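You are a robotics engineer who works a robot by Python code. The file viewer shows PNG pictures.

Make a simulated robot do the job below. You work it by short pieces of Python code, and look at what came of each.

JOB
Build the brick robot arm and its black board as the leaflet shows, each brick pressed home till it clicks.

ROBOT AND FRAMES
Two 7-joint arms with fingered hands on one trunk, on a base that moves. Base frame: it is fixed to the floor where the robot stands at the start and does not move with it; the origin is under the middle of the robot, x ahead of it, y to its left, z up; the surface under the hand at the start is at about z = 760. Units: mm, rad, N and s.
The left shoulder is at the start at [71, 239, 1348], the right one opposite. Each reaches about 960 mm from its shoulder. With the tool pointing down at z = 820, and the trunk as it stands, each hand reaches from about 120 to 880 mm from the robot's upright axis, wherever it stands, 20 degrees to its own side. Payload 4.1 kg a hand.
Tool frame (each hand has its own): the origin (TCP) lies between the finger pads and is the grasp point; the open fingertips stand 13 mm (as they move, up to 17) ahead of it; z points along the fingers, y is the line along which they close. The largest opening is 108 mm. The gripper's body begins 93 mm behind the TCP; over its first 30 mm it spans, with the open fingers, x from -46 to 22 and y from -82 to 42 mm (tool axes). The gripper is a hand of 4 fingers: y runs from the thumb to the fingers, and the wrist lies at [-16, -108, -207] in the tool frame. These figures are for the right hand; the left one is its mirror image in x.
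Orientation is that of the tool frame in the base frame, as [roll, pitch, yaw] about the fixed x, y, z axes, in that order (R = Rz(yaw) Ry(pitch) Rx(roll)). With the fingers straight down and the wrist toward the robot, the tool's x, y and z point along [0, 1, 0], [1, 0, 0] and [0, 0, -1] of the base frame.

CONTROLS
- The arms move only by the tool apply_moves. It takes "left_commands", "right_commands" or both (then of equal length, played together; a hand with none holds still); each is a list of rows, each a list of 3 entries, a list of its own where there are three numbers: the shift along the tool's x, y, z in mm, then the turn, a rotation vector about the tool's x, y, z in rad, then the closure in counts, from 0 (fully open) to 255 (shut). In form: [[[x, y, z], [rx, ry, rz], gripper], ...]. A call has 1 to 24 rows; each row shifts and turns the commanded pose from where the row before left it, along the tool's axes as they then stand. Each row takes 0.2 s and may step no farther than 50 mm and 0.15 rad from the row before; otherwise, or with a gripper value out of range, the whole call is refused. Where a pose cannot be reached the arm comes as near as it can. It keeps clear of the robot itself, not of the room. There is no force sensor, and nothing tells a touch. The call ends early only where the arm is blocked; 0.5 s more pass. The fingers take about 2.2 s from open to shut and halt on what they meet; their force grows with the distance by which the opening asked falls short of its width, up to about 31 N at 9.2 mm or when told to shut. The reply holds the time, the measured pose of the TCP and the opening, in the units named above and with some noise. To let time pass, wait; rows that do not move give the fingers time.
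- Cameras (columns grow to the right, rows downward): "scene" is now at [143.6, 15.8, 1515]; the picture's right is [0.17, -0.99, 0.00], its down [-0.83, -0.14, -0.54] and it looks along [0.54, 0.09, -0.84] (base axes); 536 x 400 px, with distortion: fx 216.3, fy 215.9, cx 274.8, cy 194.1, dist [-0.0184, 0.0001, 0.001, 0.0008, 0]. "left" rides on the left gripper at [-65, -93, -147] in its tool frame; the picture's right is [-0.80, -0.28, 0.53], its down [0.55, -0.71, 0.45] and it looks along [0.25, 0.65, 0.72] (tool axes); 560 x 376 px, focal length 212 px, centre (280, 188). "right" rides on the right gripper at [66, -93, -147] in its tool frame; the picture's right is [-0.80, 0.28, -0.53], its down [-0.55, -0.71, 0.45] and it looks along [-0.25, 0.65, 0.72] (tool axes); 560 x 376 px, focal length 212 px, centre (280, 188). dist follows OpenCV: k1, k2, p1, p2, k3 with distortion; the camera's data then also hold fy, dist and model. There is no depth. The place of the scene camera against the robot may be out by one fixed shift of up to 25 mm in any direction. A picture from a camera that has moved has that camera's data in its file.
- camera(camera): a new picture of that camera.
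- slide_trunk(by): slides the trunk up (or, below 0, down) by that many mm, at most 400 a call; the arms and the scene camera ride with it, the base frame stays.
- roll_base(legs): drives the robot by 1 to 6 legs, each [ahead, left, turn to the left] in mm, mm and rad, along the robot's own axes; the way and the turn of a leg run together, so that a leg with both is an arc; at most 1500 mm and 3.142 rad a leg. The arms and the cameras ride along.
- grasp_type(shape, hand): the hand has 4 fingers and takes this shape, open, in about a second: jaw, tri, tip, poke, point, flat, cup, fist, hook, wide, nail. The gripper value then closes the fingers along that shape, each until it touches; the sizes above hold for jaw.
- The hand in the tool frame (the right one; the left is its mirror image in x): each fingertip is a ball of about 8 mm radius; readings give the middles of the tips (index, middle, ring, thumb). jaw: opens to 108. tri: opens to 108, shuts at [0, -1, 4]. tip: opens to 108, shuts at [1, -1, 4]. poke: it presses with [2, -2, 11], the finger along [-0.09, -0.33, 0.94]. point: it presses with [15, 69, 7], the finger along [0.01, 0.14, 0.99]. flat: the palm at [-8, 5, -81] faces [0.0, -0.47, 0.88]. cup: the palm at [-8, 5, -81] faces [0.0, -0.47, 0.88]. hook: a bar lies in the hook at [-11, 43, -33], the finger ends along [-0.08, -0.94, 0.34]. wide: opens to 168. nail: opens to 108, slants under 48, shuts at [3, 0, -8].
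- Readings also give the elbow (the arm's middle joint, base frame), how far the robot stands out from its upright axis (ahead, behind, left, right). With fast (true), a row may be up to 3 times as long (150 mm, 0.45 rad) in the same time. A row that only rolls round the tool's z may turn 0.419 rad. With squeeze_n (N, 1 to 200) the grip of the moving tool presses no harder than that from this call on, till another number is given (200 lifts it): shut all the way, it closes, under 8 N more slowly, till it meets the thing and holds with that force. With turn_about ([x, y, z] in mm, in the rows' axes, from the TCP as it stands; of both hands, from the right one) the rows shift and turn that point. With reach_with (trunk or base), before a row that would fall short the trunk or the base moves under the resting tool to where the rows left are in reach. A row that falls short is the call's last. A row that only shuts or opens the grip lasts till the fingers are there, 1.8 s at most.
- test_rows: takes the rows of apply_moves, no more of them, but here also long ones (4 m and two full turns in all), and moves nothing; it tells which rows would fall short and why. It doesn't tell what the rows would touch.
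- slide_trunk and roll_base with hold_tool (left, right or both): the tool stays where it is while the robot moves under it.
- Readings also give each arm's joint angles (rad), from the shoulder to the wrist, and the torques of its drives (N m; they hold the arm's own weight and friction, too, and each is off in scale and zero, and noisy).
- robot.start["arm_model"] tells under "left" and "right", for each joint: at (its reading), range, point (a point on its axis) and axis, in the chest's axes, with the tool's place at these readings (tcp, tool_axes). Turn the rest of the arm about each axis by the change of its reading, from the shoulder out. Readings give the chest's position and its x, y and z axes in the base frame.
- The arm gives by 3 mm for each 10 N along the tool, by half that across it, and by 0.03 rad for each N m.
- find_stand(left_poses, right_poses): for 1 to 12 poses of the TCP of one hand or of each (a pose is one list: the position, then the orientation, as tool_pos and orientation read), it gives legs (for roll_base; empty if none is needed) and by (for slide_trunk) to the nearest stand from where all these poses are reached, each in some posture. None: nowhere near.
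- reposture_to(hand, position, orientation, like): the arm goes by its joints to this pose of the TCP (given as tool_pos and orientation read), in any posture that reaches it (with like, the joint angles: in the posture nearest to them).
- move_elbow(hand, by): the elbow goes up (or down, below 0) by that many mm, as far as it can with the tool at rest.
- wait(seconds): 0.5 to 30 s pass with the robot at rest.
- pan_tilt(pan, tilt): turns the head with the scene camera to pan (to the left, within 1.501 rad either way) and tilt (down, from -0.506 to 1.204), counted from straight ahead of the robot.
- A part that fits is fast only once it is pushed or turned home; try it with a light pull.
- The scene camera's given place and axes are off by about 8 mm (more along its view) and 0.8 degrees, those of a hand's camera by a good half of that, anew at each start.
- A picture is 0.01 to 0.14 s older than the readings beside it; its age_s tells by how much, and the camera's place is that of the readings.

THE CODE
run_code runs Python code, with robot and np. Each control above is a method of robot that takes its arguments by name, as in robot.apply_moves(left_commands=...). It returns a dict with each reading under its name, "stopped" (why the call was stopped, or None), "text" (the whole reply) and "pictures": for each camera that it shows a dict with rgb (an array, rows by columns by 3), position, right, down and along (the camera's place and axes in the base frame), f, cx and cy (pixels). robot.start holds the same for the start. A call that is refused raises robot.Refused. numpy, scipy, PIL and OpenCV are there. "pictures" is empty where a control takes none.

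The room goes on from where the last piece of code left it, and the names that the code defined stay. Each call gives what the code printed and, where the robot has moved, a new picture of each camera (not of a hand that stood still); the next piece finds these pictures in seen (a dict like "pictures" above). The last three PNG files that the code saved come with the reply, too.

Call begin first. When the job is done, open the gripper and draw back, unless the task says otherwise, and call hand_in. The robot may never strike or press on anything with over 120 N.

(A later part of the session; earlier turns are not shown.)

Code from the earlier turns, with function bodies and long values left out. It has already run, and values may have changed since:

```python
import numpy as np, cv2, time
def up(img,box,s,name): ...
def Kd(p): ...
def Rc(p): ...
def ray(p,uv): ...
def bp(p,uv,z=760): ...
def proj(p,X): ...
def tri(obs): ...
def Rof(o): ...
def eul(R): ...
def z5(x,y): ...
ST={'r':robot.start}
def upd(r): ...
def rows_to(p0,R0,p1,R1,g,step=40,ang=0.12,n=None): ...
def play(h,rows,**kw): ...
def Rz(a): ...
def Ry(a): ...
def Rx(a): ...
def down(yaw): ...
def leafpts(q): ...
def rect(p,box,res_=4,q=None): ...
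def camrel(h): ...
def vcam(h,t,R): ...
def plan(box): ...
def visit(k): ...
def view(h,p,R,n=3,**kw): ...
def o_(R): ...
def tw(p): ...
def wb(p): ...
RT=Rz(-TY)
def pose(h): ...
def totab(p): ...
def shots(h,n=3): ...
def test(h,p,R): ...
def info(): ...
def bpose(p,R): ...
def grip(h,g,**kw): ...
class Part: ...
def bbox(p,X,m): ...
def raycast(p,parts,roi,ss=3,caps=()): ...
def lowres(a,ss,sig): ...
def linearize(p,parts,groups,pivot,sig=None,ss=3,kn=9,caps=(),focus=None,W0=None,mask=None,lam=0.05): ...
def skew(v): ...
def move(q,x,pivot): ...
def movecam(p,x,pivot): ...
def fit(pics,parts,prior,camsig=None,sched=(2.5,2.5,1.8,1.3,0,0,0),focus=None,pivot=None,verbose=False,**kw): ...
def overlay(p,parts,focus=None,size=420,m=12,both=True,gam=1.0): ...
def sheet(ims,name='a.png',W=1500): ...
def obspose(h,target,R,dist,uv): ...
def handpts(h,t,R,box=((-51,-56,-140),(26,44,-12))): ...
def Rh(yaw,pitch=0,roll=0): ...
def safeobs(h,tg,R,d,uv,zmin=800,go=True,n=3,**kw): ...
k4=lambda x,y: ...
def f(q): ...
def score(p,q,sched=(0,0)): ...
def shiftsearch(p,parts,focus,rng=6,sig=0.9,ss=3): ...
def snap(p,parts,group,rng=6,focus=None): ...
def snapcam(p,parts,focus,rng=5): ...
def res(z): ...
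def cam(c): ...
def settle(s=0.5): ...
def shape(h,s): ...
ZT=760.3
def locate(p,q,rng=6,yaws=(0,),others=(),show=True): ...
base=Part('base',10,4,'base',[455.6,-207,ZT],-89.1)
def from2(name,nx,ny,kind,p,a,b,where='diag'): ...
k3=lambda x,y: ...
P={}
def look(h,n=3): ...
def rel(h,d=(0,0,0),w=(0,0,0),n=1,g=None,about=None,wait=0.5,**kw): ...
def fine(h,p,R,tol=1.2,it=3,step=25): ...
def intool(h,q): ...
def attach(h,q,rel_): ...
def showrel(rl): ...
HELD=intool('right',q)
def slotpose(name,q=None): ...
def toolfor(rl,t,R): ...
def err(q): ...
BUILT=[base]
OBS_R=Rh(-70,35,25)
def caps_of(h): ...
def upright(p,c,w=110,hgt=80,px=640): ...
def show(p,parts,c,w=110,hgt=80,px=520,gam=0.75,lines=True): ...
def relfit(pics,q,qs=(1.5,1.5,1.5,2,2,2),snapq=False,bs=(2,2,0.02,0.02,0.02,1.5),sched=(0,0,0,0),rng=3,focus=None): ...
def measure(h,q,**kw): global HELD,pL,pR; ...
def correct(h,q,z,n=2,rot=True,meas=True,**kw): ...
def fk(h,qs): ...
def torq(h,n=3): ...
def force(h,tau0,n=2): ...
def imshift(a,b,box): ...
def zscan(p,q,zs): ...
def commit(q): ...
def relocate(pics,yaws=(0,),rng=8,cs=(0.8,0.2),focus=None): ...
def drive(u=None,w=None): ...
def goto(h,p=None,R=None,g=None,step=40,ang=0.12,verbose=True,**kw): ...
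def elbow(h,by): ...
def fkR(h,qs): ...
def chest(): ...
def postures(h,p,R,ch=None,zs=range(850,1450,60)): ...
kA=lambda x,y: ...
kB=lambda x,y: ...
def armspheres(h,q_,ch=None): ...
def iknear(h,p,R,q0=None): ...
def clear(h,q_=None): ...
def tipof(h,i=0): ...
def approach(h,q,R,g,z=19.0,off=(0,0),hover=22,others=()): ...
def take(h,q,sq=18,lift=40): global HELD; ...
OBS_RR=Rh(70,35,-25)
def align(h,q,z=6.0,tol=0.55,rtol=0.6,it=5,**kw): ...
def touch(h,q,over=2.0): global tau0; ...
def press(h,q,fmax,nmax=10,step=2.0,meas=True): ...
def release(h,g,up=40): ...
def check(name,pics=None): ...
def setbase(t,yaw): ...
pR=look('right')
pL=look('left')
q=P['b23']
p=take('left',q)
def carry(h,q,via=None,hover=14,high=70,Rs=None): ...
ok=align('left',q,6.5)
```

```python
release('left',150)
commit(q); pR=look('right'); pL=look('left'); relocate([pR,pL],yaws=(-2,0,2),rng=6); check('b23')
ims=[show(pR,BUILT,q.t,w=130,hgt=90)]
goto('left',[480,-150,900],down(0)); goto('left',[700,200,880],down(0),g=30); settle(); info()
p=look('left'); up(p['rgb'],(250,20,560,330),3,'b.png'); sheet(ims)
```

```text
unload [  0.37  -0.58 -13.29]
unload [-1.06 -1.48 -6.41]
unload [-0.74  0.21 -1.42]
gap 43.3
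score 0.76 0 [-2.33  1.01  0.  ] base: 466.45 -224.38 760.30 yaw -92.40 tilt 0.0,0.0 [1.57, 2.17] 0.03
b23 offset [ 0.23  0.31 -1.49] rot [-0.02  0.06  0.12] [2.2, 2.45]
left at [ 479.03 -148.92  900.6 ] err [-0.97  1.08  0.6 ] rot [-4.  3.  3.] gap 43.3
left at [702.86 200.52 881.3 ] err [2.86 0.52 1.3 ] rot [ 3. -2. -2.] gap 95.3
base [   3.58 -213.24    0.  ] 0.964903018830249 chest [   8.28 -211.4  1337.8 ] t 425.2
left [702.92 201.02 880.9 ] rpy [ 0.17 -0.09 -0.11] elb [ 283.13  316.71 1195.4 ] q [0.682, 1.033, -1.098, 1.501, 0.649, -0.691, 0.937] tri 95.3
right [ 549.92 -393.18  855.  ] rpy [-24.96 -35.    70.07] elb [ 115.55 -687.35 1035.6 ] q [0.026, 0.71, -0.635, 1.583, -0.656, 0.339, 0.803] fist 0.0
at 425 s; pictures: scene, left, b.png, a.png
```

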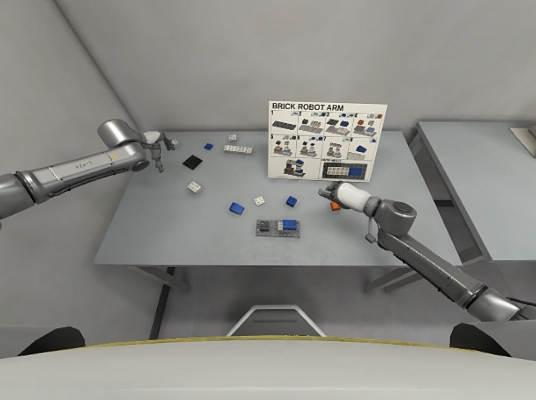

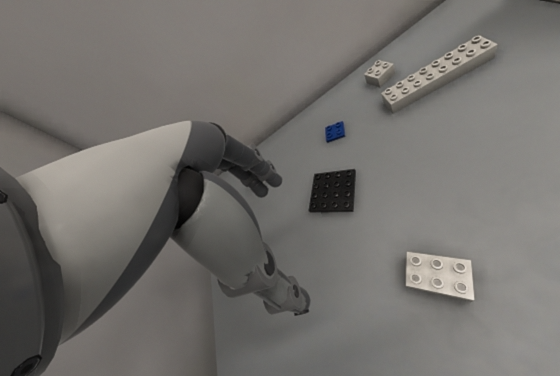

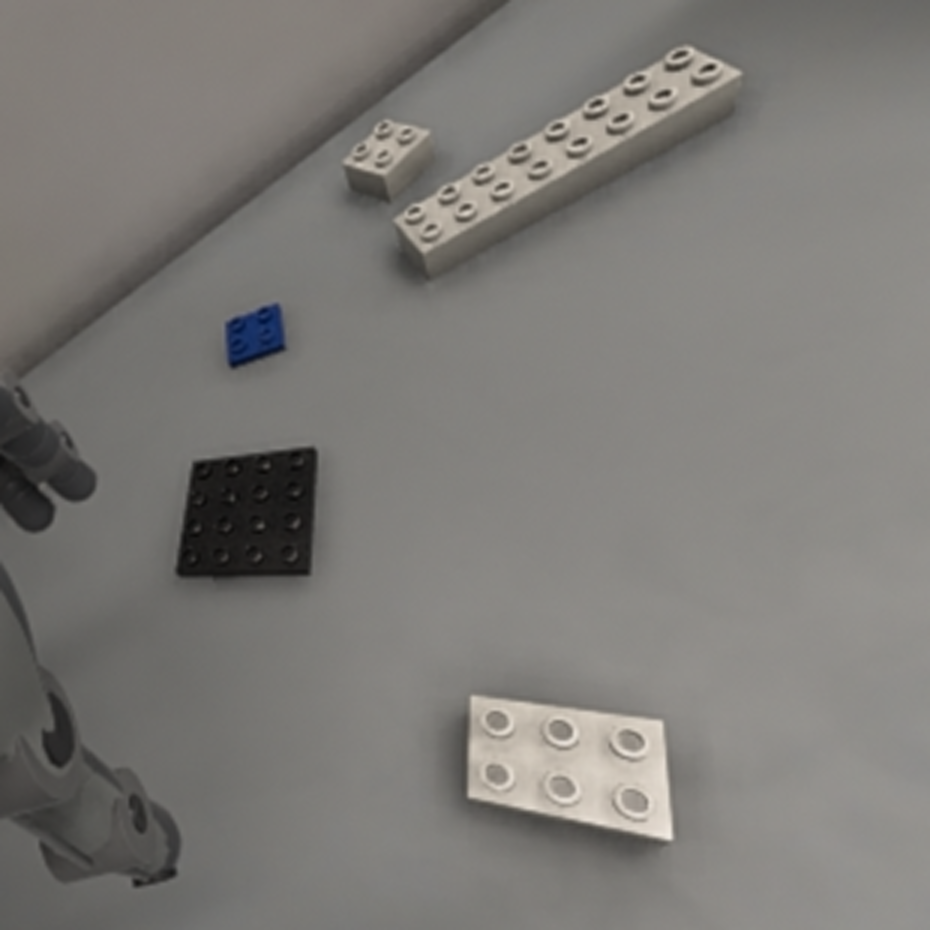

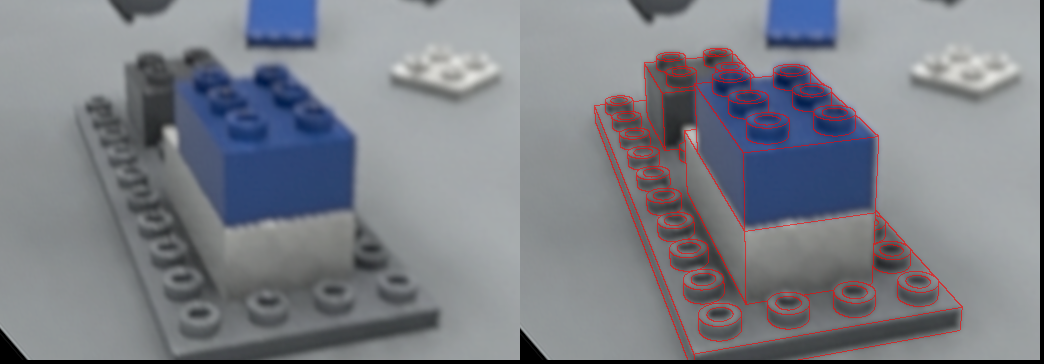

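```python
k=lambda x,y:((x+0.5)/3-0.5+250,(y+0.5)/3-0.5+20)
P['blkpl']=from2('blkpl',4,4,'plate',p,k(289,553),k(203,467)); P['bluepl']=from2('bluepl',2,2,'plate',p,k(238,345),k(266,313))
for n in('blkpl','bluepl'): locate(p,P[n],rng=3)
sheet([overlay(p,[P[n]],size=330,gam=0.6) for n in('blkpl','bluepl')])
q=P['blkpl']
for a in(0,90,180,270):
    y=(q.yaw+a+180)%360-180
    if abs(y)<100:
        q_,e=iknear('left',q.t+[0,0,13],down(y)); print(y,e,clear('left',q_))
```

```text
blkpl: 785.63 156.17 760.10 yaw -33.14 tilt -0.0,0.0 score 0.92 [np.float64(1.22)] last [ 0.01 -0.   -0.  ]
bluepl: 882.53 100.48 760.27 yaw -113.67 tilt 0.0,0.0 score 0.94 [np.float64(1.73)] last [-0.    0.   -0.04]
-33.13741777790534 7.829516992656636 leaflet 305 palm | back wall 165 palm | side wall 201 wrist3 | table 56 palm
56.86258222209466 0.12086405162074243 leaflet 199 fore | back wall 177 palm | side wall 267 palm | table 51 palm
at 425 s; pictures: a.png
```

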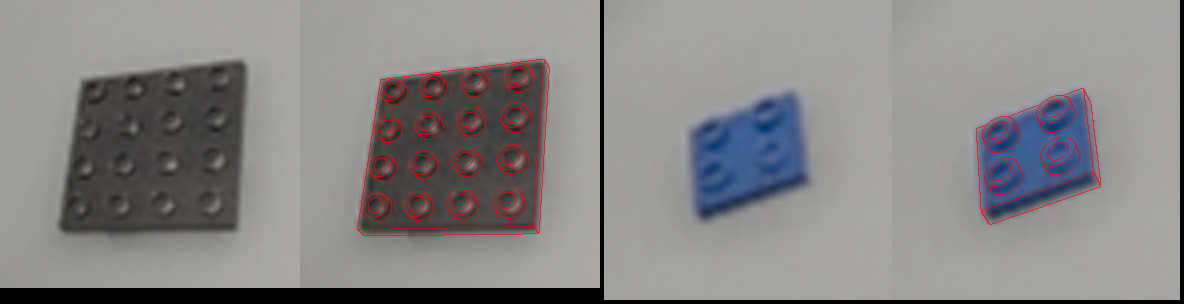

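```python
goto('right',[470,-480,920],Rh(40,10,-10))
drive(u=130)
R=down(q.yaw)
p=approach('left',q,R,62,z=16,off=(-1,0),hover=15)
sheet([show(p,[q],q.t+[0,0,5],w=140,hgt=100,gam=0.6)]); print([tipof('left',i) for i in(0,1,3)])
```

```text
right at [ 472.93 -482.56  917.6 ] err [ 2.93 -2.56 -2.4 ] rot [-5. -3. -8.] gap 0.0
base [ 130.76 -215.66    0.  ] 0.7930156802910027 chest [ 134.26 -214.59 1337.9 ] t 429.4
left [827.4  200.64 882.1 ] rpy [ 0.17 -0.09  0.12] elb [ 407.65  322.3  1198.3 ] q [0.682, 1.033, -1.098, 1.503, 0.648, -0.691, 0.937] tri 95.3
right [ 600.04 -480.33  918.  ] rpy [-10.35  -9.9   40.08] elb [ 307.74 -814.25 1247.2 ] q [0.391, 1.351, -1.297, 2.215, -0.267, -0.569, 1.206] fist 0.0
at grasp: leaflet 309 palm | back wall 155 palm | side wall 112 elbow | table 54 palm
left at [784.21 157.05 815.9 ] err [-0.87  1.72 -0.2 ] rot [ 4. -2.  2.] gap 81.9
left fine 2 err [-1.05  0.2   0.3 ] [-0.5   0.08  0.2 ]
blkpl: 787.12 156.06 760.35 yaw -33.09 tilt 0.0,-0.0 score 0.64 [np.float64(1.0)] last [-0.   -0.   -0.01]
blkpl: 787.98 155.93 760.69 yaw -33.15 tilt 0.1,-0.1 | off [-0.64 -0.14 -0.09] in tool [ 1.58  0.42 15.9 ] rot [ 0.48  0.12 -0.27] 82.1
[array([822.61, 122.11, 772.88]), array([832.29, 135.98, 772.96]), array([749.05, 185.16, 773.24])]
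at 440 s; pictures: scene, right, left, a.png
```

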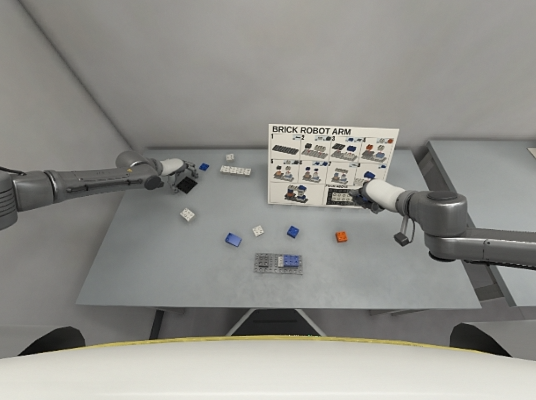

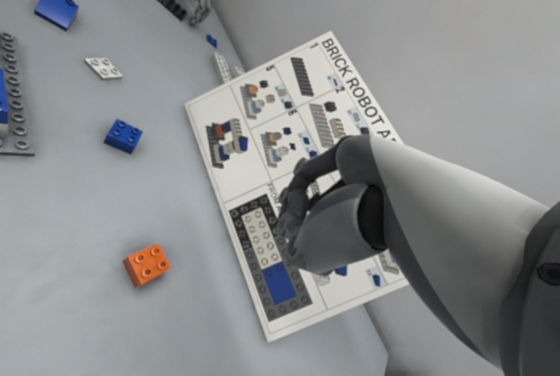

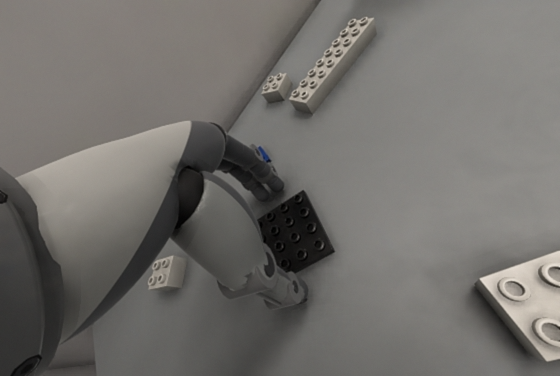

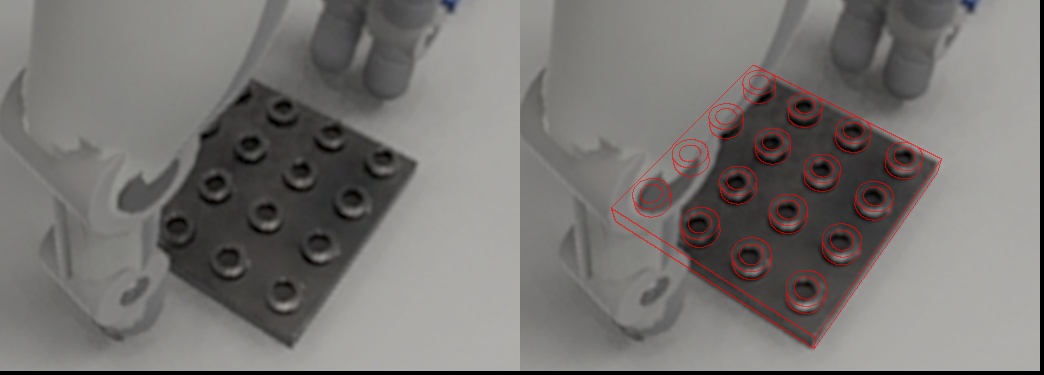

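```python
grip('left',76); settle(); tau0=torq('left',2); print(ST['r']['left_finger_gap'])
for i in range(9):
    rel('left',[0,0,-1.0],n=1); F=force('left',tau0,1); print(F,pose('left')[0],[round(float(tipof('left',k)[2]),1) for k in(0,1,3)])
    if F[2]<-3.5: break
p=look('left'); sheet([show(p,[q],q.t+[0,0,5],w=140,hgt=100,gam=0.6)])
```

```text
76.4
[-0.68  0.3   0.99] [785.59 155.13 775.5 ] [771.6, 772.3, 771.5]
[0.27 0.24 0.04] [788.21 155.75 775.5 ] [771.6, 772.3, 771.6]
[-0.73  0.13  1.24] [788.18 155.66 775.5 ] [771.6, 772.3, 771.5]
[-0.29  0.68 -0.75] [786.44 155.17 772.7 ] [768.9, 768.2, 768.7]
[ 0.72  0.49 -5.4 ] [786.32 155.11 772.8 ] [768.9, 769.1, 768.8]
at 451 s; pictures: scene, left, a.png
```

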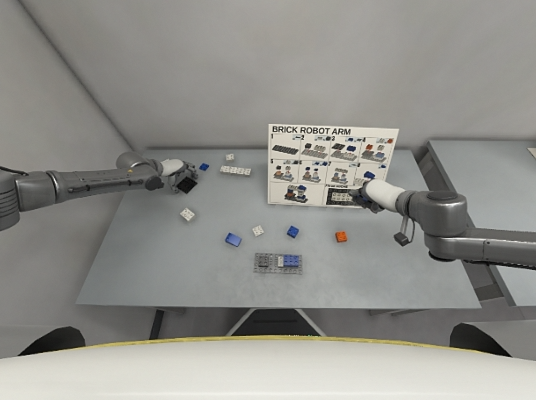

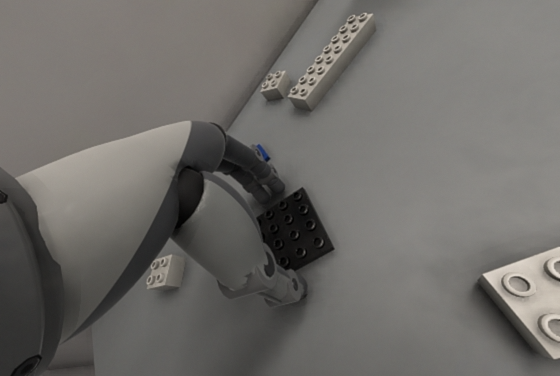

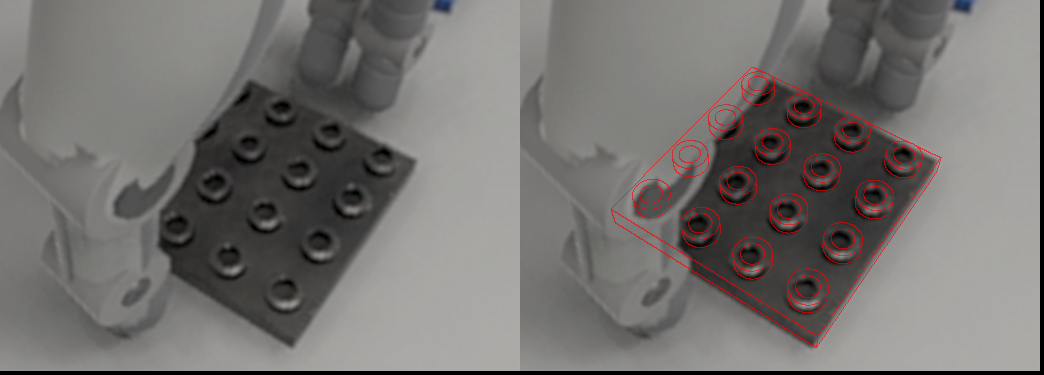

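```python
rel('left',[0,0,0.7],n=1)
HELD=intool('left',q)
grip('left',255,squeeze_n=8); settle(); r=ST['r']; print(r['left_finger_gap'],r['left_fingertips'],force('left',tau0,1))
p0=look('left')
rel('left',[0,0,12],n=4); r=ST['r']; print(r['left_finger_gap'],r['left_fingertips'])
attach('left',q,HELD); p=look('left')
sheet([show(p0,[],q.t+[0,0,-5],w=140,hgt=100,gam=0.6,lines=False),show(p,[q],q.t+[0,0,5],w=140,hgt=100,gam=0.6)],W=1600)
```

```text
57.8 [[-10.6, 35.3, 3.8], [8.7, 36.2, 4.4], [26.5, -8.0, -63.0], [3.7, -37.8, 2.7]] [ 0.56 -0.3  -4.13]
18.8 [[-10.5, 15.3, 4.8], [8.8, 16.4, 4.4], [27.2, -7.2, -60.7], [1.0, -18.8, 3.0]]
at 456 s; pictures: scene, left, a.png
```

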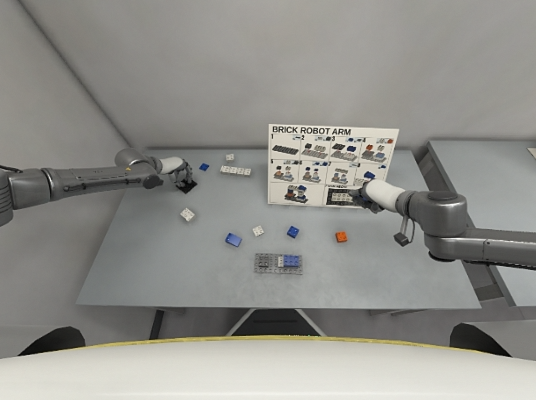

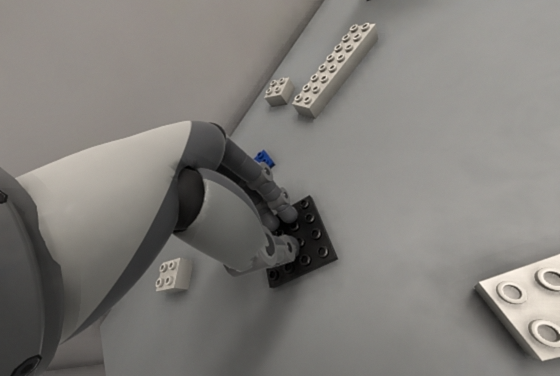

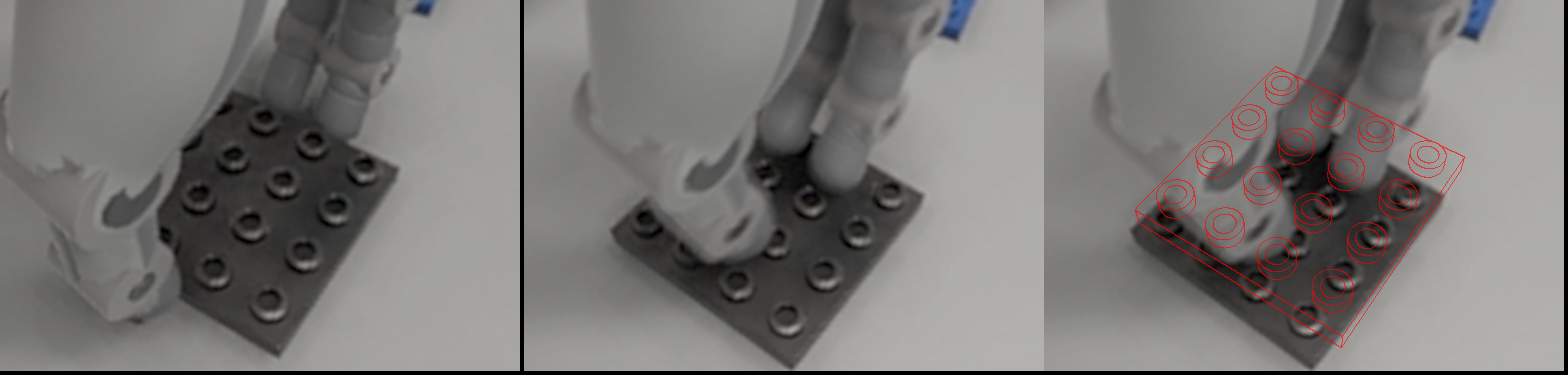

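```python
rel('left',[0,0,60],n=3)
goto('left',[700,50,900],down(-45)); shape('left','fist')
goto('right',[590,-280,880],down(0)); shape('right','nail')
goto('left',[650,-120,880],Rh(-90,45,25)); settle()
ims=[]
for g in (85,100,112,125,140,180):
    grip('right',g); settle(1.0); r=ST['r']; print(g,r['right_finger_gap'],r['right_fingertips'][0],r['right_fingertips'][3])
    pp=look('left',2); t,R=pose('right'); im=show(pp,[],t+[0,0,12],w=120,hgt=70,px=480,lines=False)
    v=upright(pp,t+[0,0,12],120,70,480)
    for k_ in(0,3): cv2.circle(im,tuple(int(x) for x in proj(v,tipof('right',k_))[0]),2,(255,0,0),-1)
    ims.append(im)
sheet(ims)
```

```text
left at [700.22  52.91 899.1 ] err [ 0.22  2.91 -0.9 ] rot [3. 5. 4.] gap 0.0
right at [ 589.75 -279.31  878.6 ] err [-0.25  0.69 -1.4 ] rot [-5. -3.  1.] gap 0.0
left at [ 648.27 -119.26  880.8 ] err [-1.73  0.74  0.8 ] rot [-1. -5. -9.] gap 0.0
85 71.4 [-0.4, 43.2, 3.5] [-4.9, -44.0, 2.9]
100 66.1 [-0.6, 40.1, 2.3] [-4.3, -40.6, 0.7]
112 59.9 [-0.1, 36.7, -1.2] [-3.3, -38.4, -2.9]
125 55.5 [-0.3, 35.3, -3.7] [-2.7, -36.5, -4.4]
140 48.4 [0.1, 32.3, -6.6] [-1.6, -32.8, -10.2]
180 31.7 [0.7, 23.0, -7.9] [-0.2, -25.4, -9.1]
at 480 s; pictures: scene, right, left, a.png
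```

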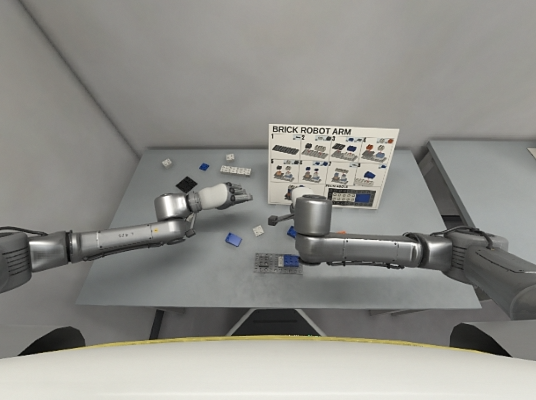

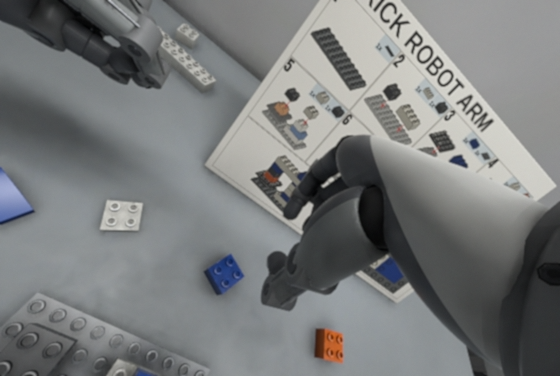

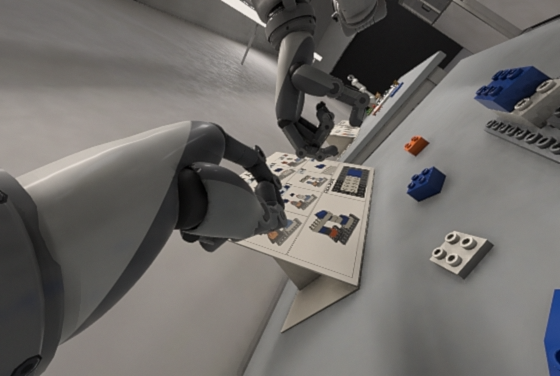

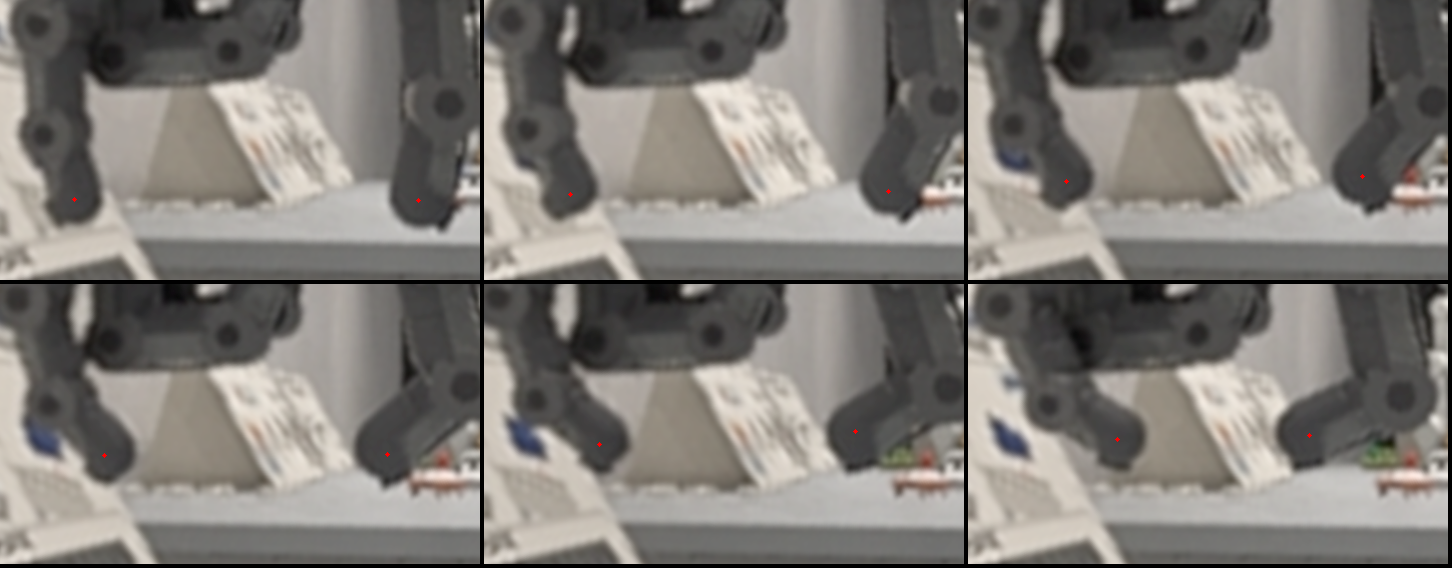

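```python
goto('right',[590,-400,900],down(10)); shape('right','tri')
goto('left',[690,50,900],down(-35)); shape('left','tri')
goto('left',[770,170,840],down(-33),g=62); settle()
q=P['blkpl']; q.t=np.array([787,156,ZT]); q.R=Rz(-33); p=look('left'); locate(p,q,rng=6,yaws=(-8,-4,0,4,8))
R=down(q.yaw)
p=approach('left',q,R,70,z=16,off=(-1,0),hover=12)
def totable(h,f=4,step=1.0,n=10):
    global tau0
    tau0=torq(h,2)
    for i in range(n):
        rel(h,[0,0,-step],n=1); F=force(h,tau0,1)
        if F[2]<-f: break
    print(i,'F',F,pose(h)[0],[round(float(tipof(h,k)[2]),1) for k in(0,1,3)])
totable('left',10,1.5)
HELD=intool('left',q)
grip('left',255,squeeze_n=4); settle(); r=ST['r']; print(r['left_finger_gap'],r['left_fingertips'],force('left',tau0,1),[round(float(tipof('left',k)[2]),1) for k in(0,1,3)])
```

```text
right at [ 592.91 -400.    901.  ] err [2.91 0.   1.  ] rot [ 5.  0. -6.] gap 31.7
left at [693.49  48.68 897.5 ] err [ 3.49 -1.32 -2.5 ] rot [-5. -5. -1.] gap 0.0
left at [769.29 173.89 836.2 ] err [-0.71  3.89 -3.8 ] rot [1. 7. 1.] gap 82.9
blkpl: 787.37 157.59 760.08 yaw -36.67 tilt 0.0,0.0 score 0.89 [np.float64(1.0)] last [0. 0. 0.]
at grasp: leaflet 309 palm | back wall 153 palm | side wall 115 elbow | table 54 palm
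left at [786.09 155.07 814.  ] err [-0.68 -1.72  0.92] rot [-0. -2.  4.] gap 79.6
left fine 2 err [-3.32 -0.13  0.52] [-0.1   0.26  0.18]
blkpl: 787.53 156.37 760.27 yaw -36.69 tilt 0.0,-0.0 score 0.64 [np.float64(1.0)] last [ 0.08  0.04 -0.13]
blkpl: 786.37 156.43 760.08 yaw -36.46 tilt 0.2,0.0 | off [-1.39  0.31  1.22] in tool [ 1.59  1.32 17.22] rot [0.21 0.09 0.09] 79.6
5 F [  3.01   0.48 -10.89] [785.35 157.31 772.3 ] [768.0, 769.3, 769.4]
66.0 [[-9.8, 37.4, 4.0], [9.6, 43.3, 3.6], [27.2, -5.6, -59.5], [3.7, -41.4, 2.8]] [-2.16 -0.15 -9.54] [767.3, 766.8, 767.6]
at 510 s; pictures: scene, right, left
```

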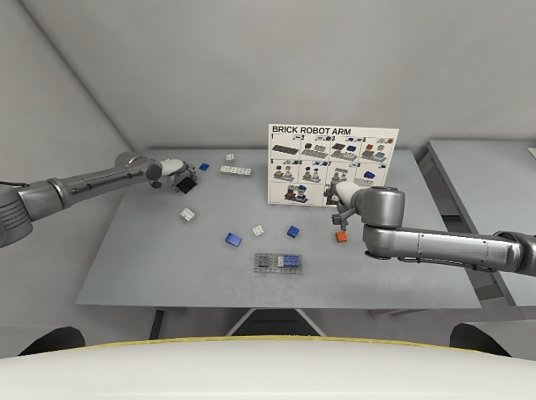

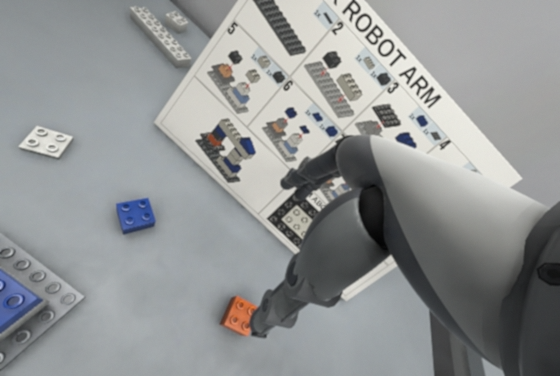

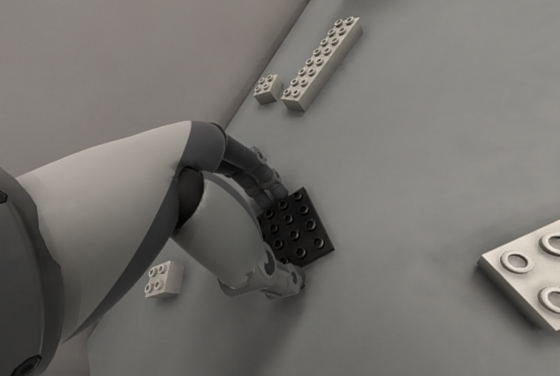

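```python
def tips(h): 
    r=ST['r']; return r[h+'_finger_gap'],[r[h+'_fingertips'][k] for k in(0,1,3)],[round(float(tipof(h,k)[2]),1) for k in(0,1,3)]
grip('left',255,squeeze_n=9); settle(1); print(tips('left'),force('left',tau0,1))
grip('left',255,squeeze_n=4); settle(); print(tips('left'))
for i in range(6):
    rel('left',[0,0,2],n=1); print(tips('left'),force('left',tau0,1))
    if ST['r']['left_finger_gap']<50: break
attach('left',q,HELD); p=look('left'); sheet([show(p,[q],q.t+[0,0,5],w=140,hgt=100,gam=0.6)])
```

```text
(58.3, [[-10.5, 35.2, 4.6], [8.4, 35.8, 4.1], [4.2, -37.4, 2.7]], [768.0, 768.5, 769.5]) [  0.    -0.04 -11.8 ]
(58.2, [[-10.5, 35.2, 4.6], [8.4, 35.8, 4.1], [4.2, -37.4, 2.7]], [767.9, 768.5, 769.5])
(58.4, [[-8.9, 35.6, 4.4], [8.4, 35.8, 4.1], [3.8, -37.6, 3.1]], [770.0, 770.3, 770.9]) [ 0.47 -0.03 -8.11]
(57.9, [[-8.9, 35.6, 4.4], [8.4, 35.8, 4.1], [3.9, -38.3, 3.8]], [770.1, 770.4, 770.3]) [-1.45  0.17 -4.36]
(56.7, [[-8.9, 35.6, 4.4], [8.4, 35.8, 4.1], [3.9, -38.3, 3.8]], [770.0, 770.3, 770.4]) [-1.51  0.06 -0.88]
(53.2, [[-9.0, 33.1, 4.7], [9.2, 34.1, 4.7], [3.1, -36.6, 3.3]], [771.9, 771.9, 773.1]) [ 0.41 -0.04 -2.72]
(47.6, [[-9.7, 31.0, 4.8], [8.8, 31.4, 4.6], [3.7, -33.4, 2.9]], [772.7, 772.9, 774.4]) [-0.56  0.6  -3.  ]
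at 522 s; pictures: scene, left, a.png
```

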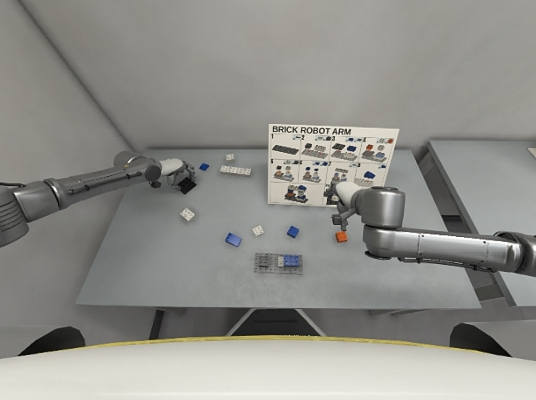

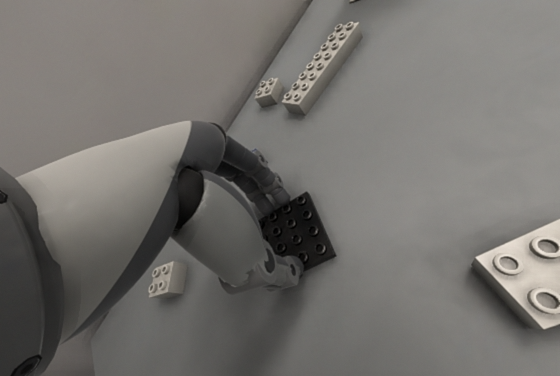

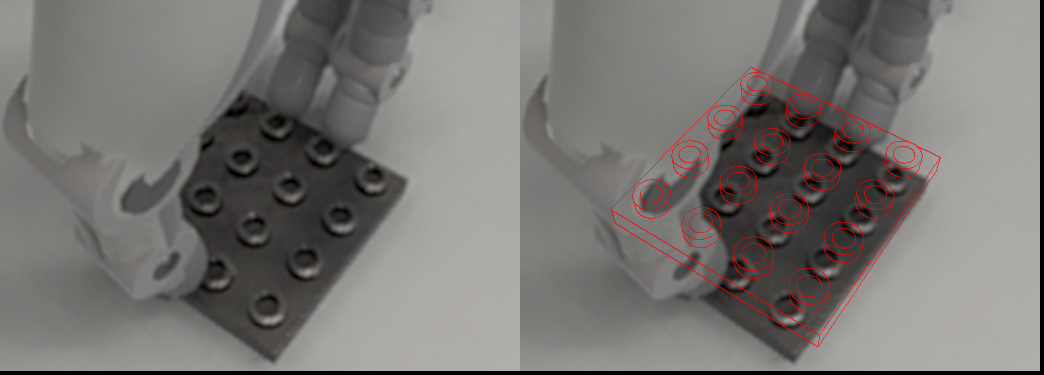

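```python
grip('left',70); rel('left',[0,0,15],n=3)
q.t=np.array([787,156,ZT]); q.R=Rz(-36.5); p=look('left'); locate(p,q,rng=5,yaws=(-4,0,4))
p=approach('left',q,down(q.yaw),74,z=16,off=(-1,0),hover=10)
totable('left',2.5,1.0)
grip('left',255,squeeze_n=5); settle(1); print(tips('left'))
t0_,R0_=pose('left'); goal=np.array([680,-10,t0_[2]])
for i in range(4):
    t,R=pose('left'); d=(goal-t)/(4-i); d[2]=0
    rel('left',d,[0,0,-q.yaw/4],n=10); F=force('left',tau0,1); print(pose('left')[0],tips('left'),F)
    if ST['r']['left_finger_gap']<52: break
    if F[2]>-1.5: rel('left',[0,0,-0.8])
    if F[2]<-6: rel('left',[0,0,0.8])
```

```text
blkpl: 782.04 157.65 760.27 yaw -39.30 tilt 0.0,-0.0 score 0.52 [np.float64(1.01)] last [-0. -0.  0.]
at grasp: leaflet 308 palm | back wall 159 palm | side wall 113 elbow | table 54 palm
left at [781.88 156.65 811.5 ] err [ 0.47 -0.22  0.23] rot [ 5. -1.  2.] gap 77.4
left fine 2 err [ 1.9  -0.05  1.13] [ 0.22  0.09 -0.29]
blkpl: 783.42 159.42 760.21 yaw -39.39 tilt 0.0,0.0 score 0.67 [np.float64(1.0)] last [ 0. -0. -0.]
blkpl: 781.07 156.62 760.08 yaw -39.32 tilt 0.1,0.0 | off [-0.83 -0.03 -2.18] in tool [ 1.53  0.65 13.83] rot [-0.03 -0.07  0.38] 77.5
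2 F [-1.06 -0.54 -3.27] [780.65 156.11 774.4 ] [770.0, 770.7, 771.5]
(57.2, [[-8.8, 37.3, 5.1], [9.0, 35.8, 3.9], [2.9, -36.1, 2.9]], [769.4, 770.6, 771.8])
[754.55 114.96 774.9 ] (53.0, [[-10.0, 34.6, 5.0], [9.3, 34.4, 4.2], [3.2, -33.7, 3.1]], [769.8, 770.6, 771.9]) [-4.04 -2.56 -3.01]
[732.25  74.78 775.2 ] (52.5, [[-10.0, 34.6, 5.0], [9.3, 34.4, 4.2], [3.2, -33.7, 3.1]], [770.1, 771.0, 772.2]) [-8.79 -3.56 -1.94]
[705.    31.38 776.8 ] (51.4, [[-8.8, 33.0, 4.0], [8.5, 34.0, 3.0], [3.0, -32.9, 2.4]], [773.0, 774.0, 774.2]) [-16.03  -4.59   2.32]
at 551 s; pictures: scene, left
```

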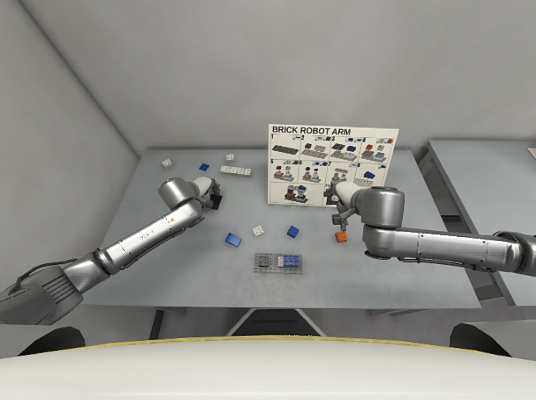

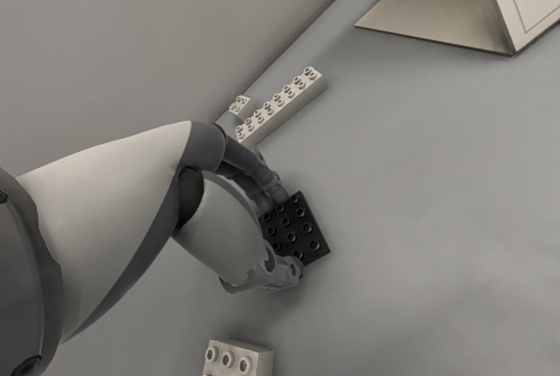

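```python
rel('left',[0,0,-1.5]); rel('left',[-35,-55,0],[0,0,9],n=14); print(tips('left'))
t,R=pose('left'); grip('left',70); rel('left',[0,0,45],n=4)
q.t=np.array([t[0],t[1],ZT]); q.R=Rz(0); p=look('left'); locate(p,q,rng=6,yaws=(-12,-8,-4,0,4,8))
goto('left',[700,90,900],down(-40)); shape('left','fist')
tgt=q.t+[75,95,68]; goto('left',tgt+[0,0,40],OBS_R); goto('left',tgt,OBS_R); print(clear('left'))
q_,e=iknear('right',q.t+[0,0,13],down(q.yaw)); print(e,clear('right',q_))
```

```text
(51.2, [[-8.8, 33.0, 4.0], [9.1, 34.5, 4.0], [3.2, -32.5, 3.2]], [772.0, 772.1, 772.4])
blkpl: 671.71 -19.27 760.34 yaw -0.69 tilt 0.0,-0.0 score 0.81 [np.float64(1.0)] last [-0.  0.  0.]
left at [701.97  92.93 901.6 ] err [1.97 2.93 1.6 ] rot [-5. -3. -6.] gap 78.0
left at [744.13  76.07 867.5 ] err [-2.58  0.34 -0.84] rot [-1.  2.  3.] gap 0.0
left at [745.57  73.71 825.7 ] err [-1.14 -2.02 -2.64] rot [-2. -5.  2.] gap 0.0
leaflet 249 palm | back wall 250 palm | side wall 83 elbow | table 75 cam
0.008788836408132994 leaflet 121 palm | back wall 273 palm | side wall 409 cam | table 51 palm
at 566 s; pictures: scene, left
```

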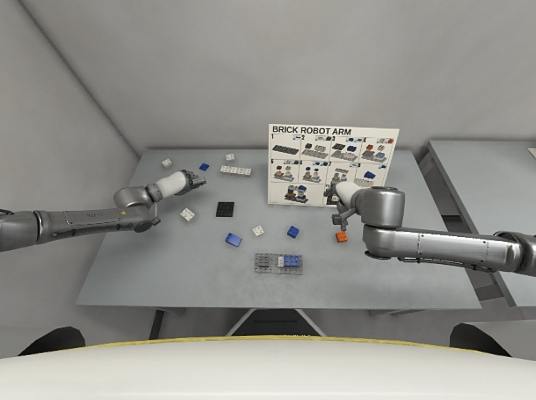

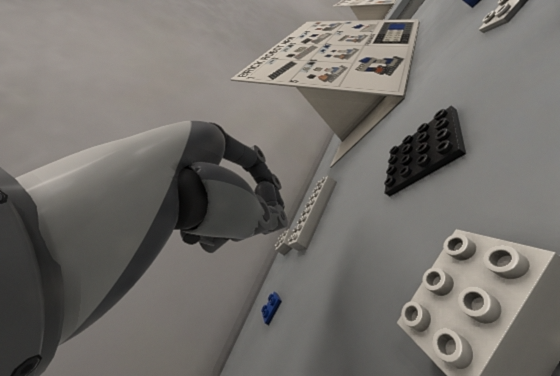

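```python
goto('right',[590,-120,870],down(0),g=70)
p=approach('right',q,down(q.yaw),72,z=16,off=(1,0),hover=10)
totable('right',3,1.0); print(tips('right'))
def side(h,c,w=100,hgt=45,px=1000,gam=0.55,parts=None):
    o='left' if h=='right' else 'right'; pp=look(o); v=upright(pp,c,w,hgt,px); im=show(pp,[],c,w,hgt,px,gam=gam,lines=False)
    for k_ in(0,1,3): cv2.circle(im,tuple(int(x) for x in proj(v,tipof(h,k_))[0]),2,(255,0,0),-1)
    return im
i1=side('right',q.t+[0,0,12])
grip('right',255,squeeze_n=5); settle(1); print(tips('right'))
i2=side('right',q.t+[0,0,12]); sheet([i1,i2])
```

```text
right at [ 586.16 -122.42  868.6 ] err [-3.84 -2.42 -1.4 ] rot [-4.  3.  6.] gap 77.3
at grasp: leaflet 123 palm | back wall 273 palm | side wall 408 cam | table 54 palm
right at [674.06 -20.81 811.5 ] err [ 2.33 -2.55  0.16] rot [-8. -1. -1.] gap 77.3
right fine 2 err [0.75 1.96 0.76] [-0.29 -0.32  0.  ]
blkpl: 671.02 -21.01 760.34 yaw -0.67 tilt -0.0,-0.0 score 0.75 [np.float64(1.0)] last [-0.   -0.01 -0.  ]
blkpl: 671.48 -19.07 760.28 yaw -0.80 tilt -0.0,-0.0 | off [-0.9  -0.46 -0.28] in tool [-0.48  0.82 15.72] rot [ 0.16  0.21 -0.06] 77.3
4 F [-0.55  0.53 -3.38] [671.92 -17.7  772.8 ] [769.6, 769.4, 768.9]
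(77.1, [[8.9, 46.8, 3.7], [-9.0, 45.6, 3.9], [-5.1, -47.1, 3.4]], [769.6, 769.4, 768.9])
(57.6, [[9.9, 34.6, 4.9], [-10.3, 36.1, 4.0], [-4.0, -39.4, 2.5]], [768.4, 769.3, 770.4])
at 590 s; pictures: scene, right, a.png
```

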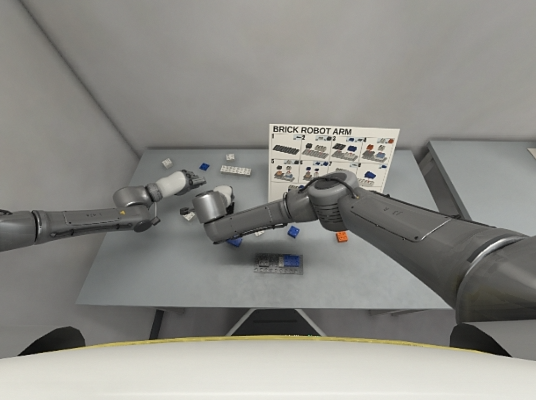

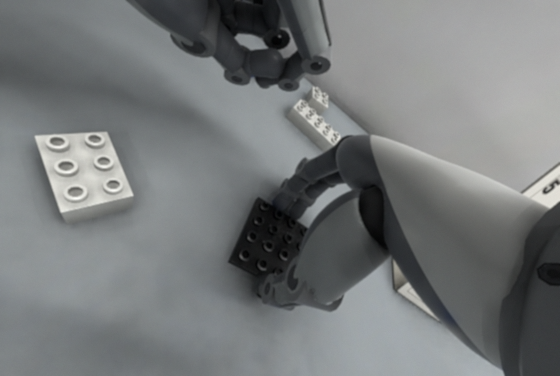

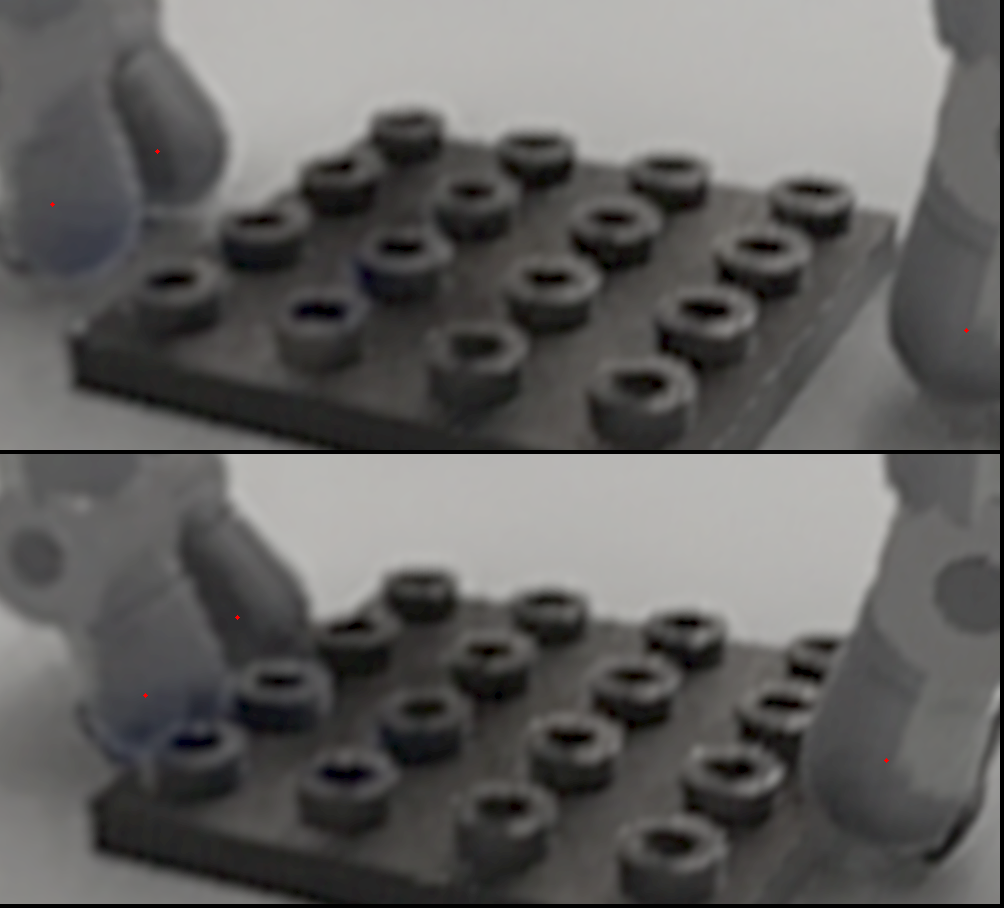

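```python
rel('right',[0,0,-2]); print(force('right',tau0,1))
grip('right',255,squeeze_n=18); settle(0.5); print(tips('right'),force('right',tau0,1))
i1=side('right',q.t+[0,0,12])
rel('right',[0,0,12],n=2,wait=0); print(tips('right'))
i2=side('right',q.t+[0,0,12]); settle(); print(tips('right')); sheet([i1,i2])
```

```text
[ 1.67  0.57 -7.56]
(57.4, [[9.9, 34.6, 4.9], [-9.5, 35.4, 4.4], [-3.1, -39.3, 3.4]], [768.4, 768.9, 769.5]) [ 1.69  0.19 -7.88]
(45.7, [[8.9, 26.5, 4.2], [-9.7, 28.6, 3.0], [-2.0, -28.7, 1.8]], [778.1, 779.4, 780.2])
(40.9, [[9.0, 22.9, 5.7], [-10.3, 30.6, 4.5], [-2.8, -30.6, 3.3]], [776.8, 778.1, 778.9])
at 595 s; pictures: scene, right, a.png
```

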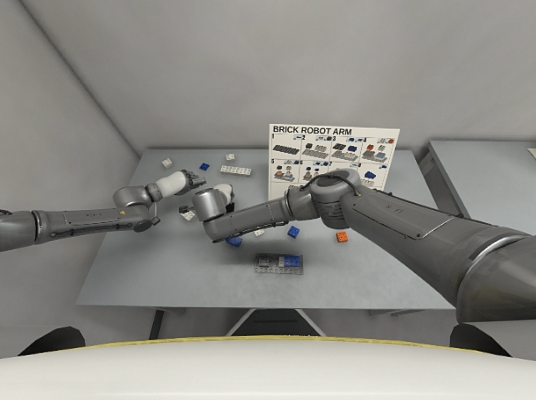

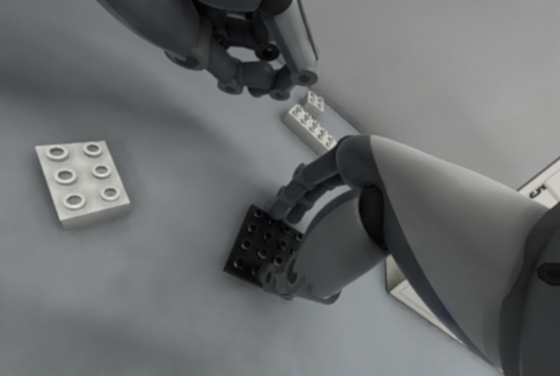

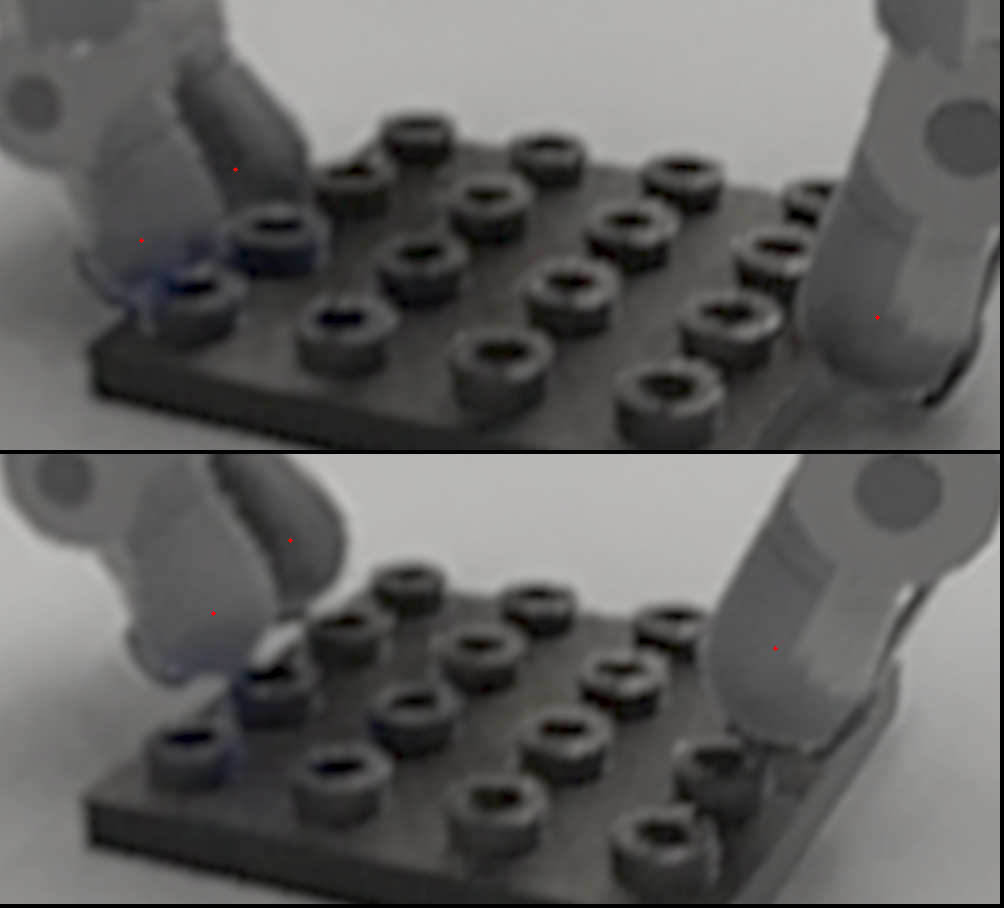

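```python
grip('right',90); rel('right',[0,0,70],n=3); goto('right',[590,-200,880],down(0)); goto('right',[580,-420,900],down(20))
rel('left',[0,20,70],n=3,wait=0); goto('left',[720,60,900],down(-20)); shape('left','tri')
drive(u=0)
goto('left',[650,0,840],down(0),g=70); settle()
p=look('left'); locate(p,q,rng=6,yaws=(-6,-3,0,3,6))
p=approach('left',q,down(q.yaw),72,z=15,off=(-1,0),hover=10)
totable('left',2.5,1.0)
```

```text
right at [ 587.13 -200.65  881.1 ] err [-2.87 -0.65  1.1 ] rot [ 5.  2. -1.] gap 69.6
right at [ 580.76 -418.97  899.1 ] err [ 0.76  1.03 -0.9 ] rot [ 4. -0.  1.] gap 69.6
left at [720.13  59.48 898.3 ] err [ 0.13 -0.52 -1.7 ] rot [ 1. -3.  3.] gap 0.0
base [  -7.06 -215.25    0.  ] 0.7357199007779194 chest [  -3.04 -216.14 1340.8 ] t 609.5
left [584.1   61.51 899.2 ] rpy [  0.11  -0.15 -19.71] elb [ 174.87  250.52 1051.1 ] q [0.25, 0.679, -0.492, 1.944, 0.51, -1.154, 0.36] tri 105.6
right [ 444.58 -418.04  899.9 ] rpy [ 0.17 -0.15 20.23] elb [ 290.09 -763.41 1266.9 ] q [0.895, 1.192, -1.859, 2.286, -0.11, -0.944, 1.716] tri 69.6
left at [650.07  -2.09 841.7 ] err [ 0.07 -2.09  1.7 ] rot [-1.  3. -4.] gap 84.7
blkpl: 673.25 -20.60 759.96 yaw 0.98 tilt 0.0,0.1 score 0.90 [np.float64(1.0)] last [ 0.   -0.01 -0.01]
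at grasp: leaflet 144 palm | back wall 272 palm | side wall 304 elbow | table 53 palm
left at [671.46 -20.71 809.4 ] err [-1.8   0.89 -0.56] rot [1. 4. 1.] gap 77.6
left fine 1 err [ 1.03 -0.45 -0.96] [-0.06  0.15  0.11]
blkpl: 673.23 -20.83 759.98 yaw 0.87 tilt 0.0,0.1 score 0.78 [np.float64(1.0)] last [0.01 0.   0.  ]
blkpl: 672.14 -20.84 760.08 yaw 1.05 tilt 0.1,0.3 | off [-0.56  1.51  0.12] in tool [-0.49  0.56 15.12] rot [0.26 0.23 0.02] 77.6
3 F [-0.52 -0.7  -2.95] [670.98 -19.6  772.2 ] [767.0, 768.5, 768.9]
at 626 s; pictures: scene, right, left
```

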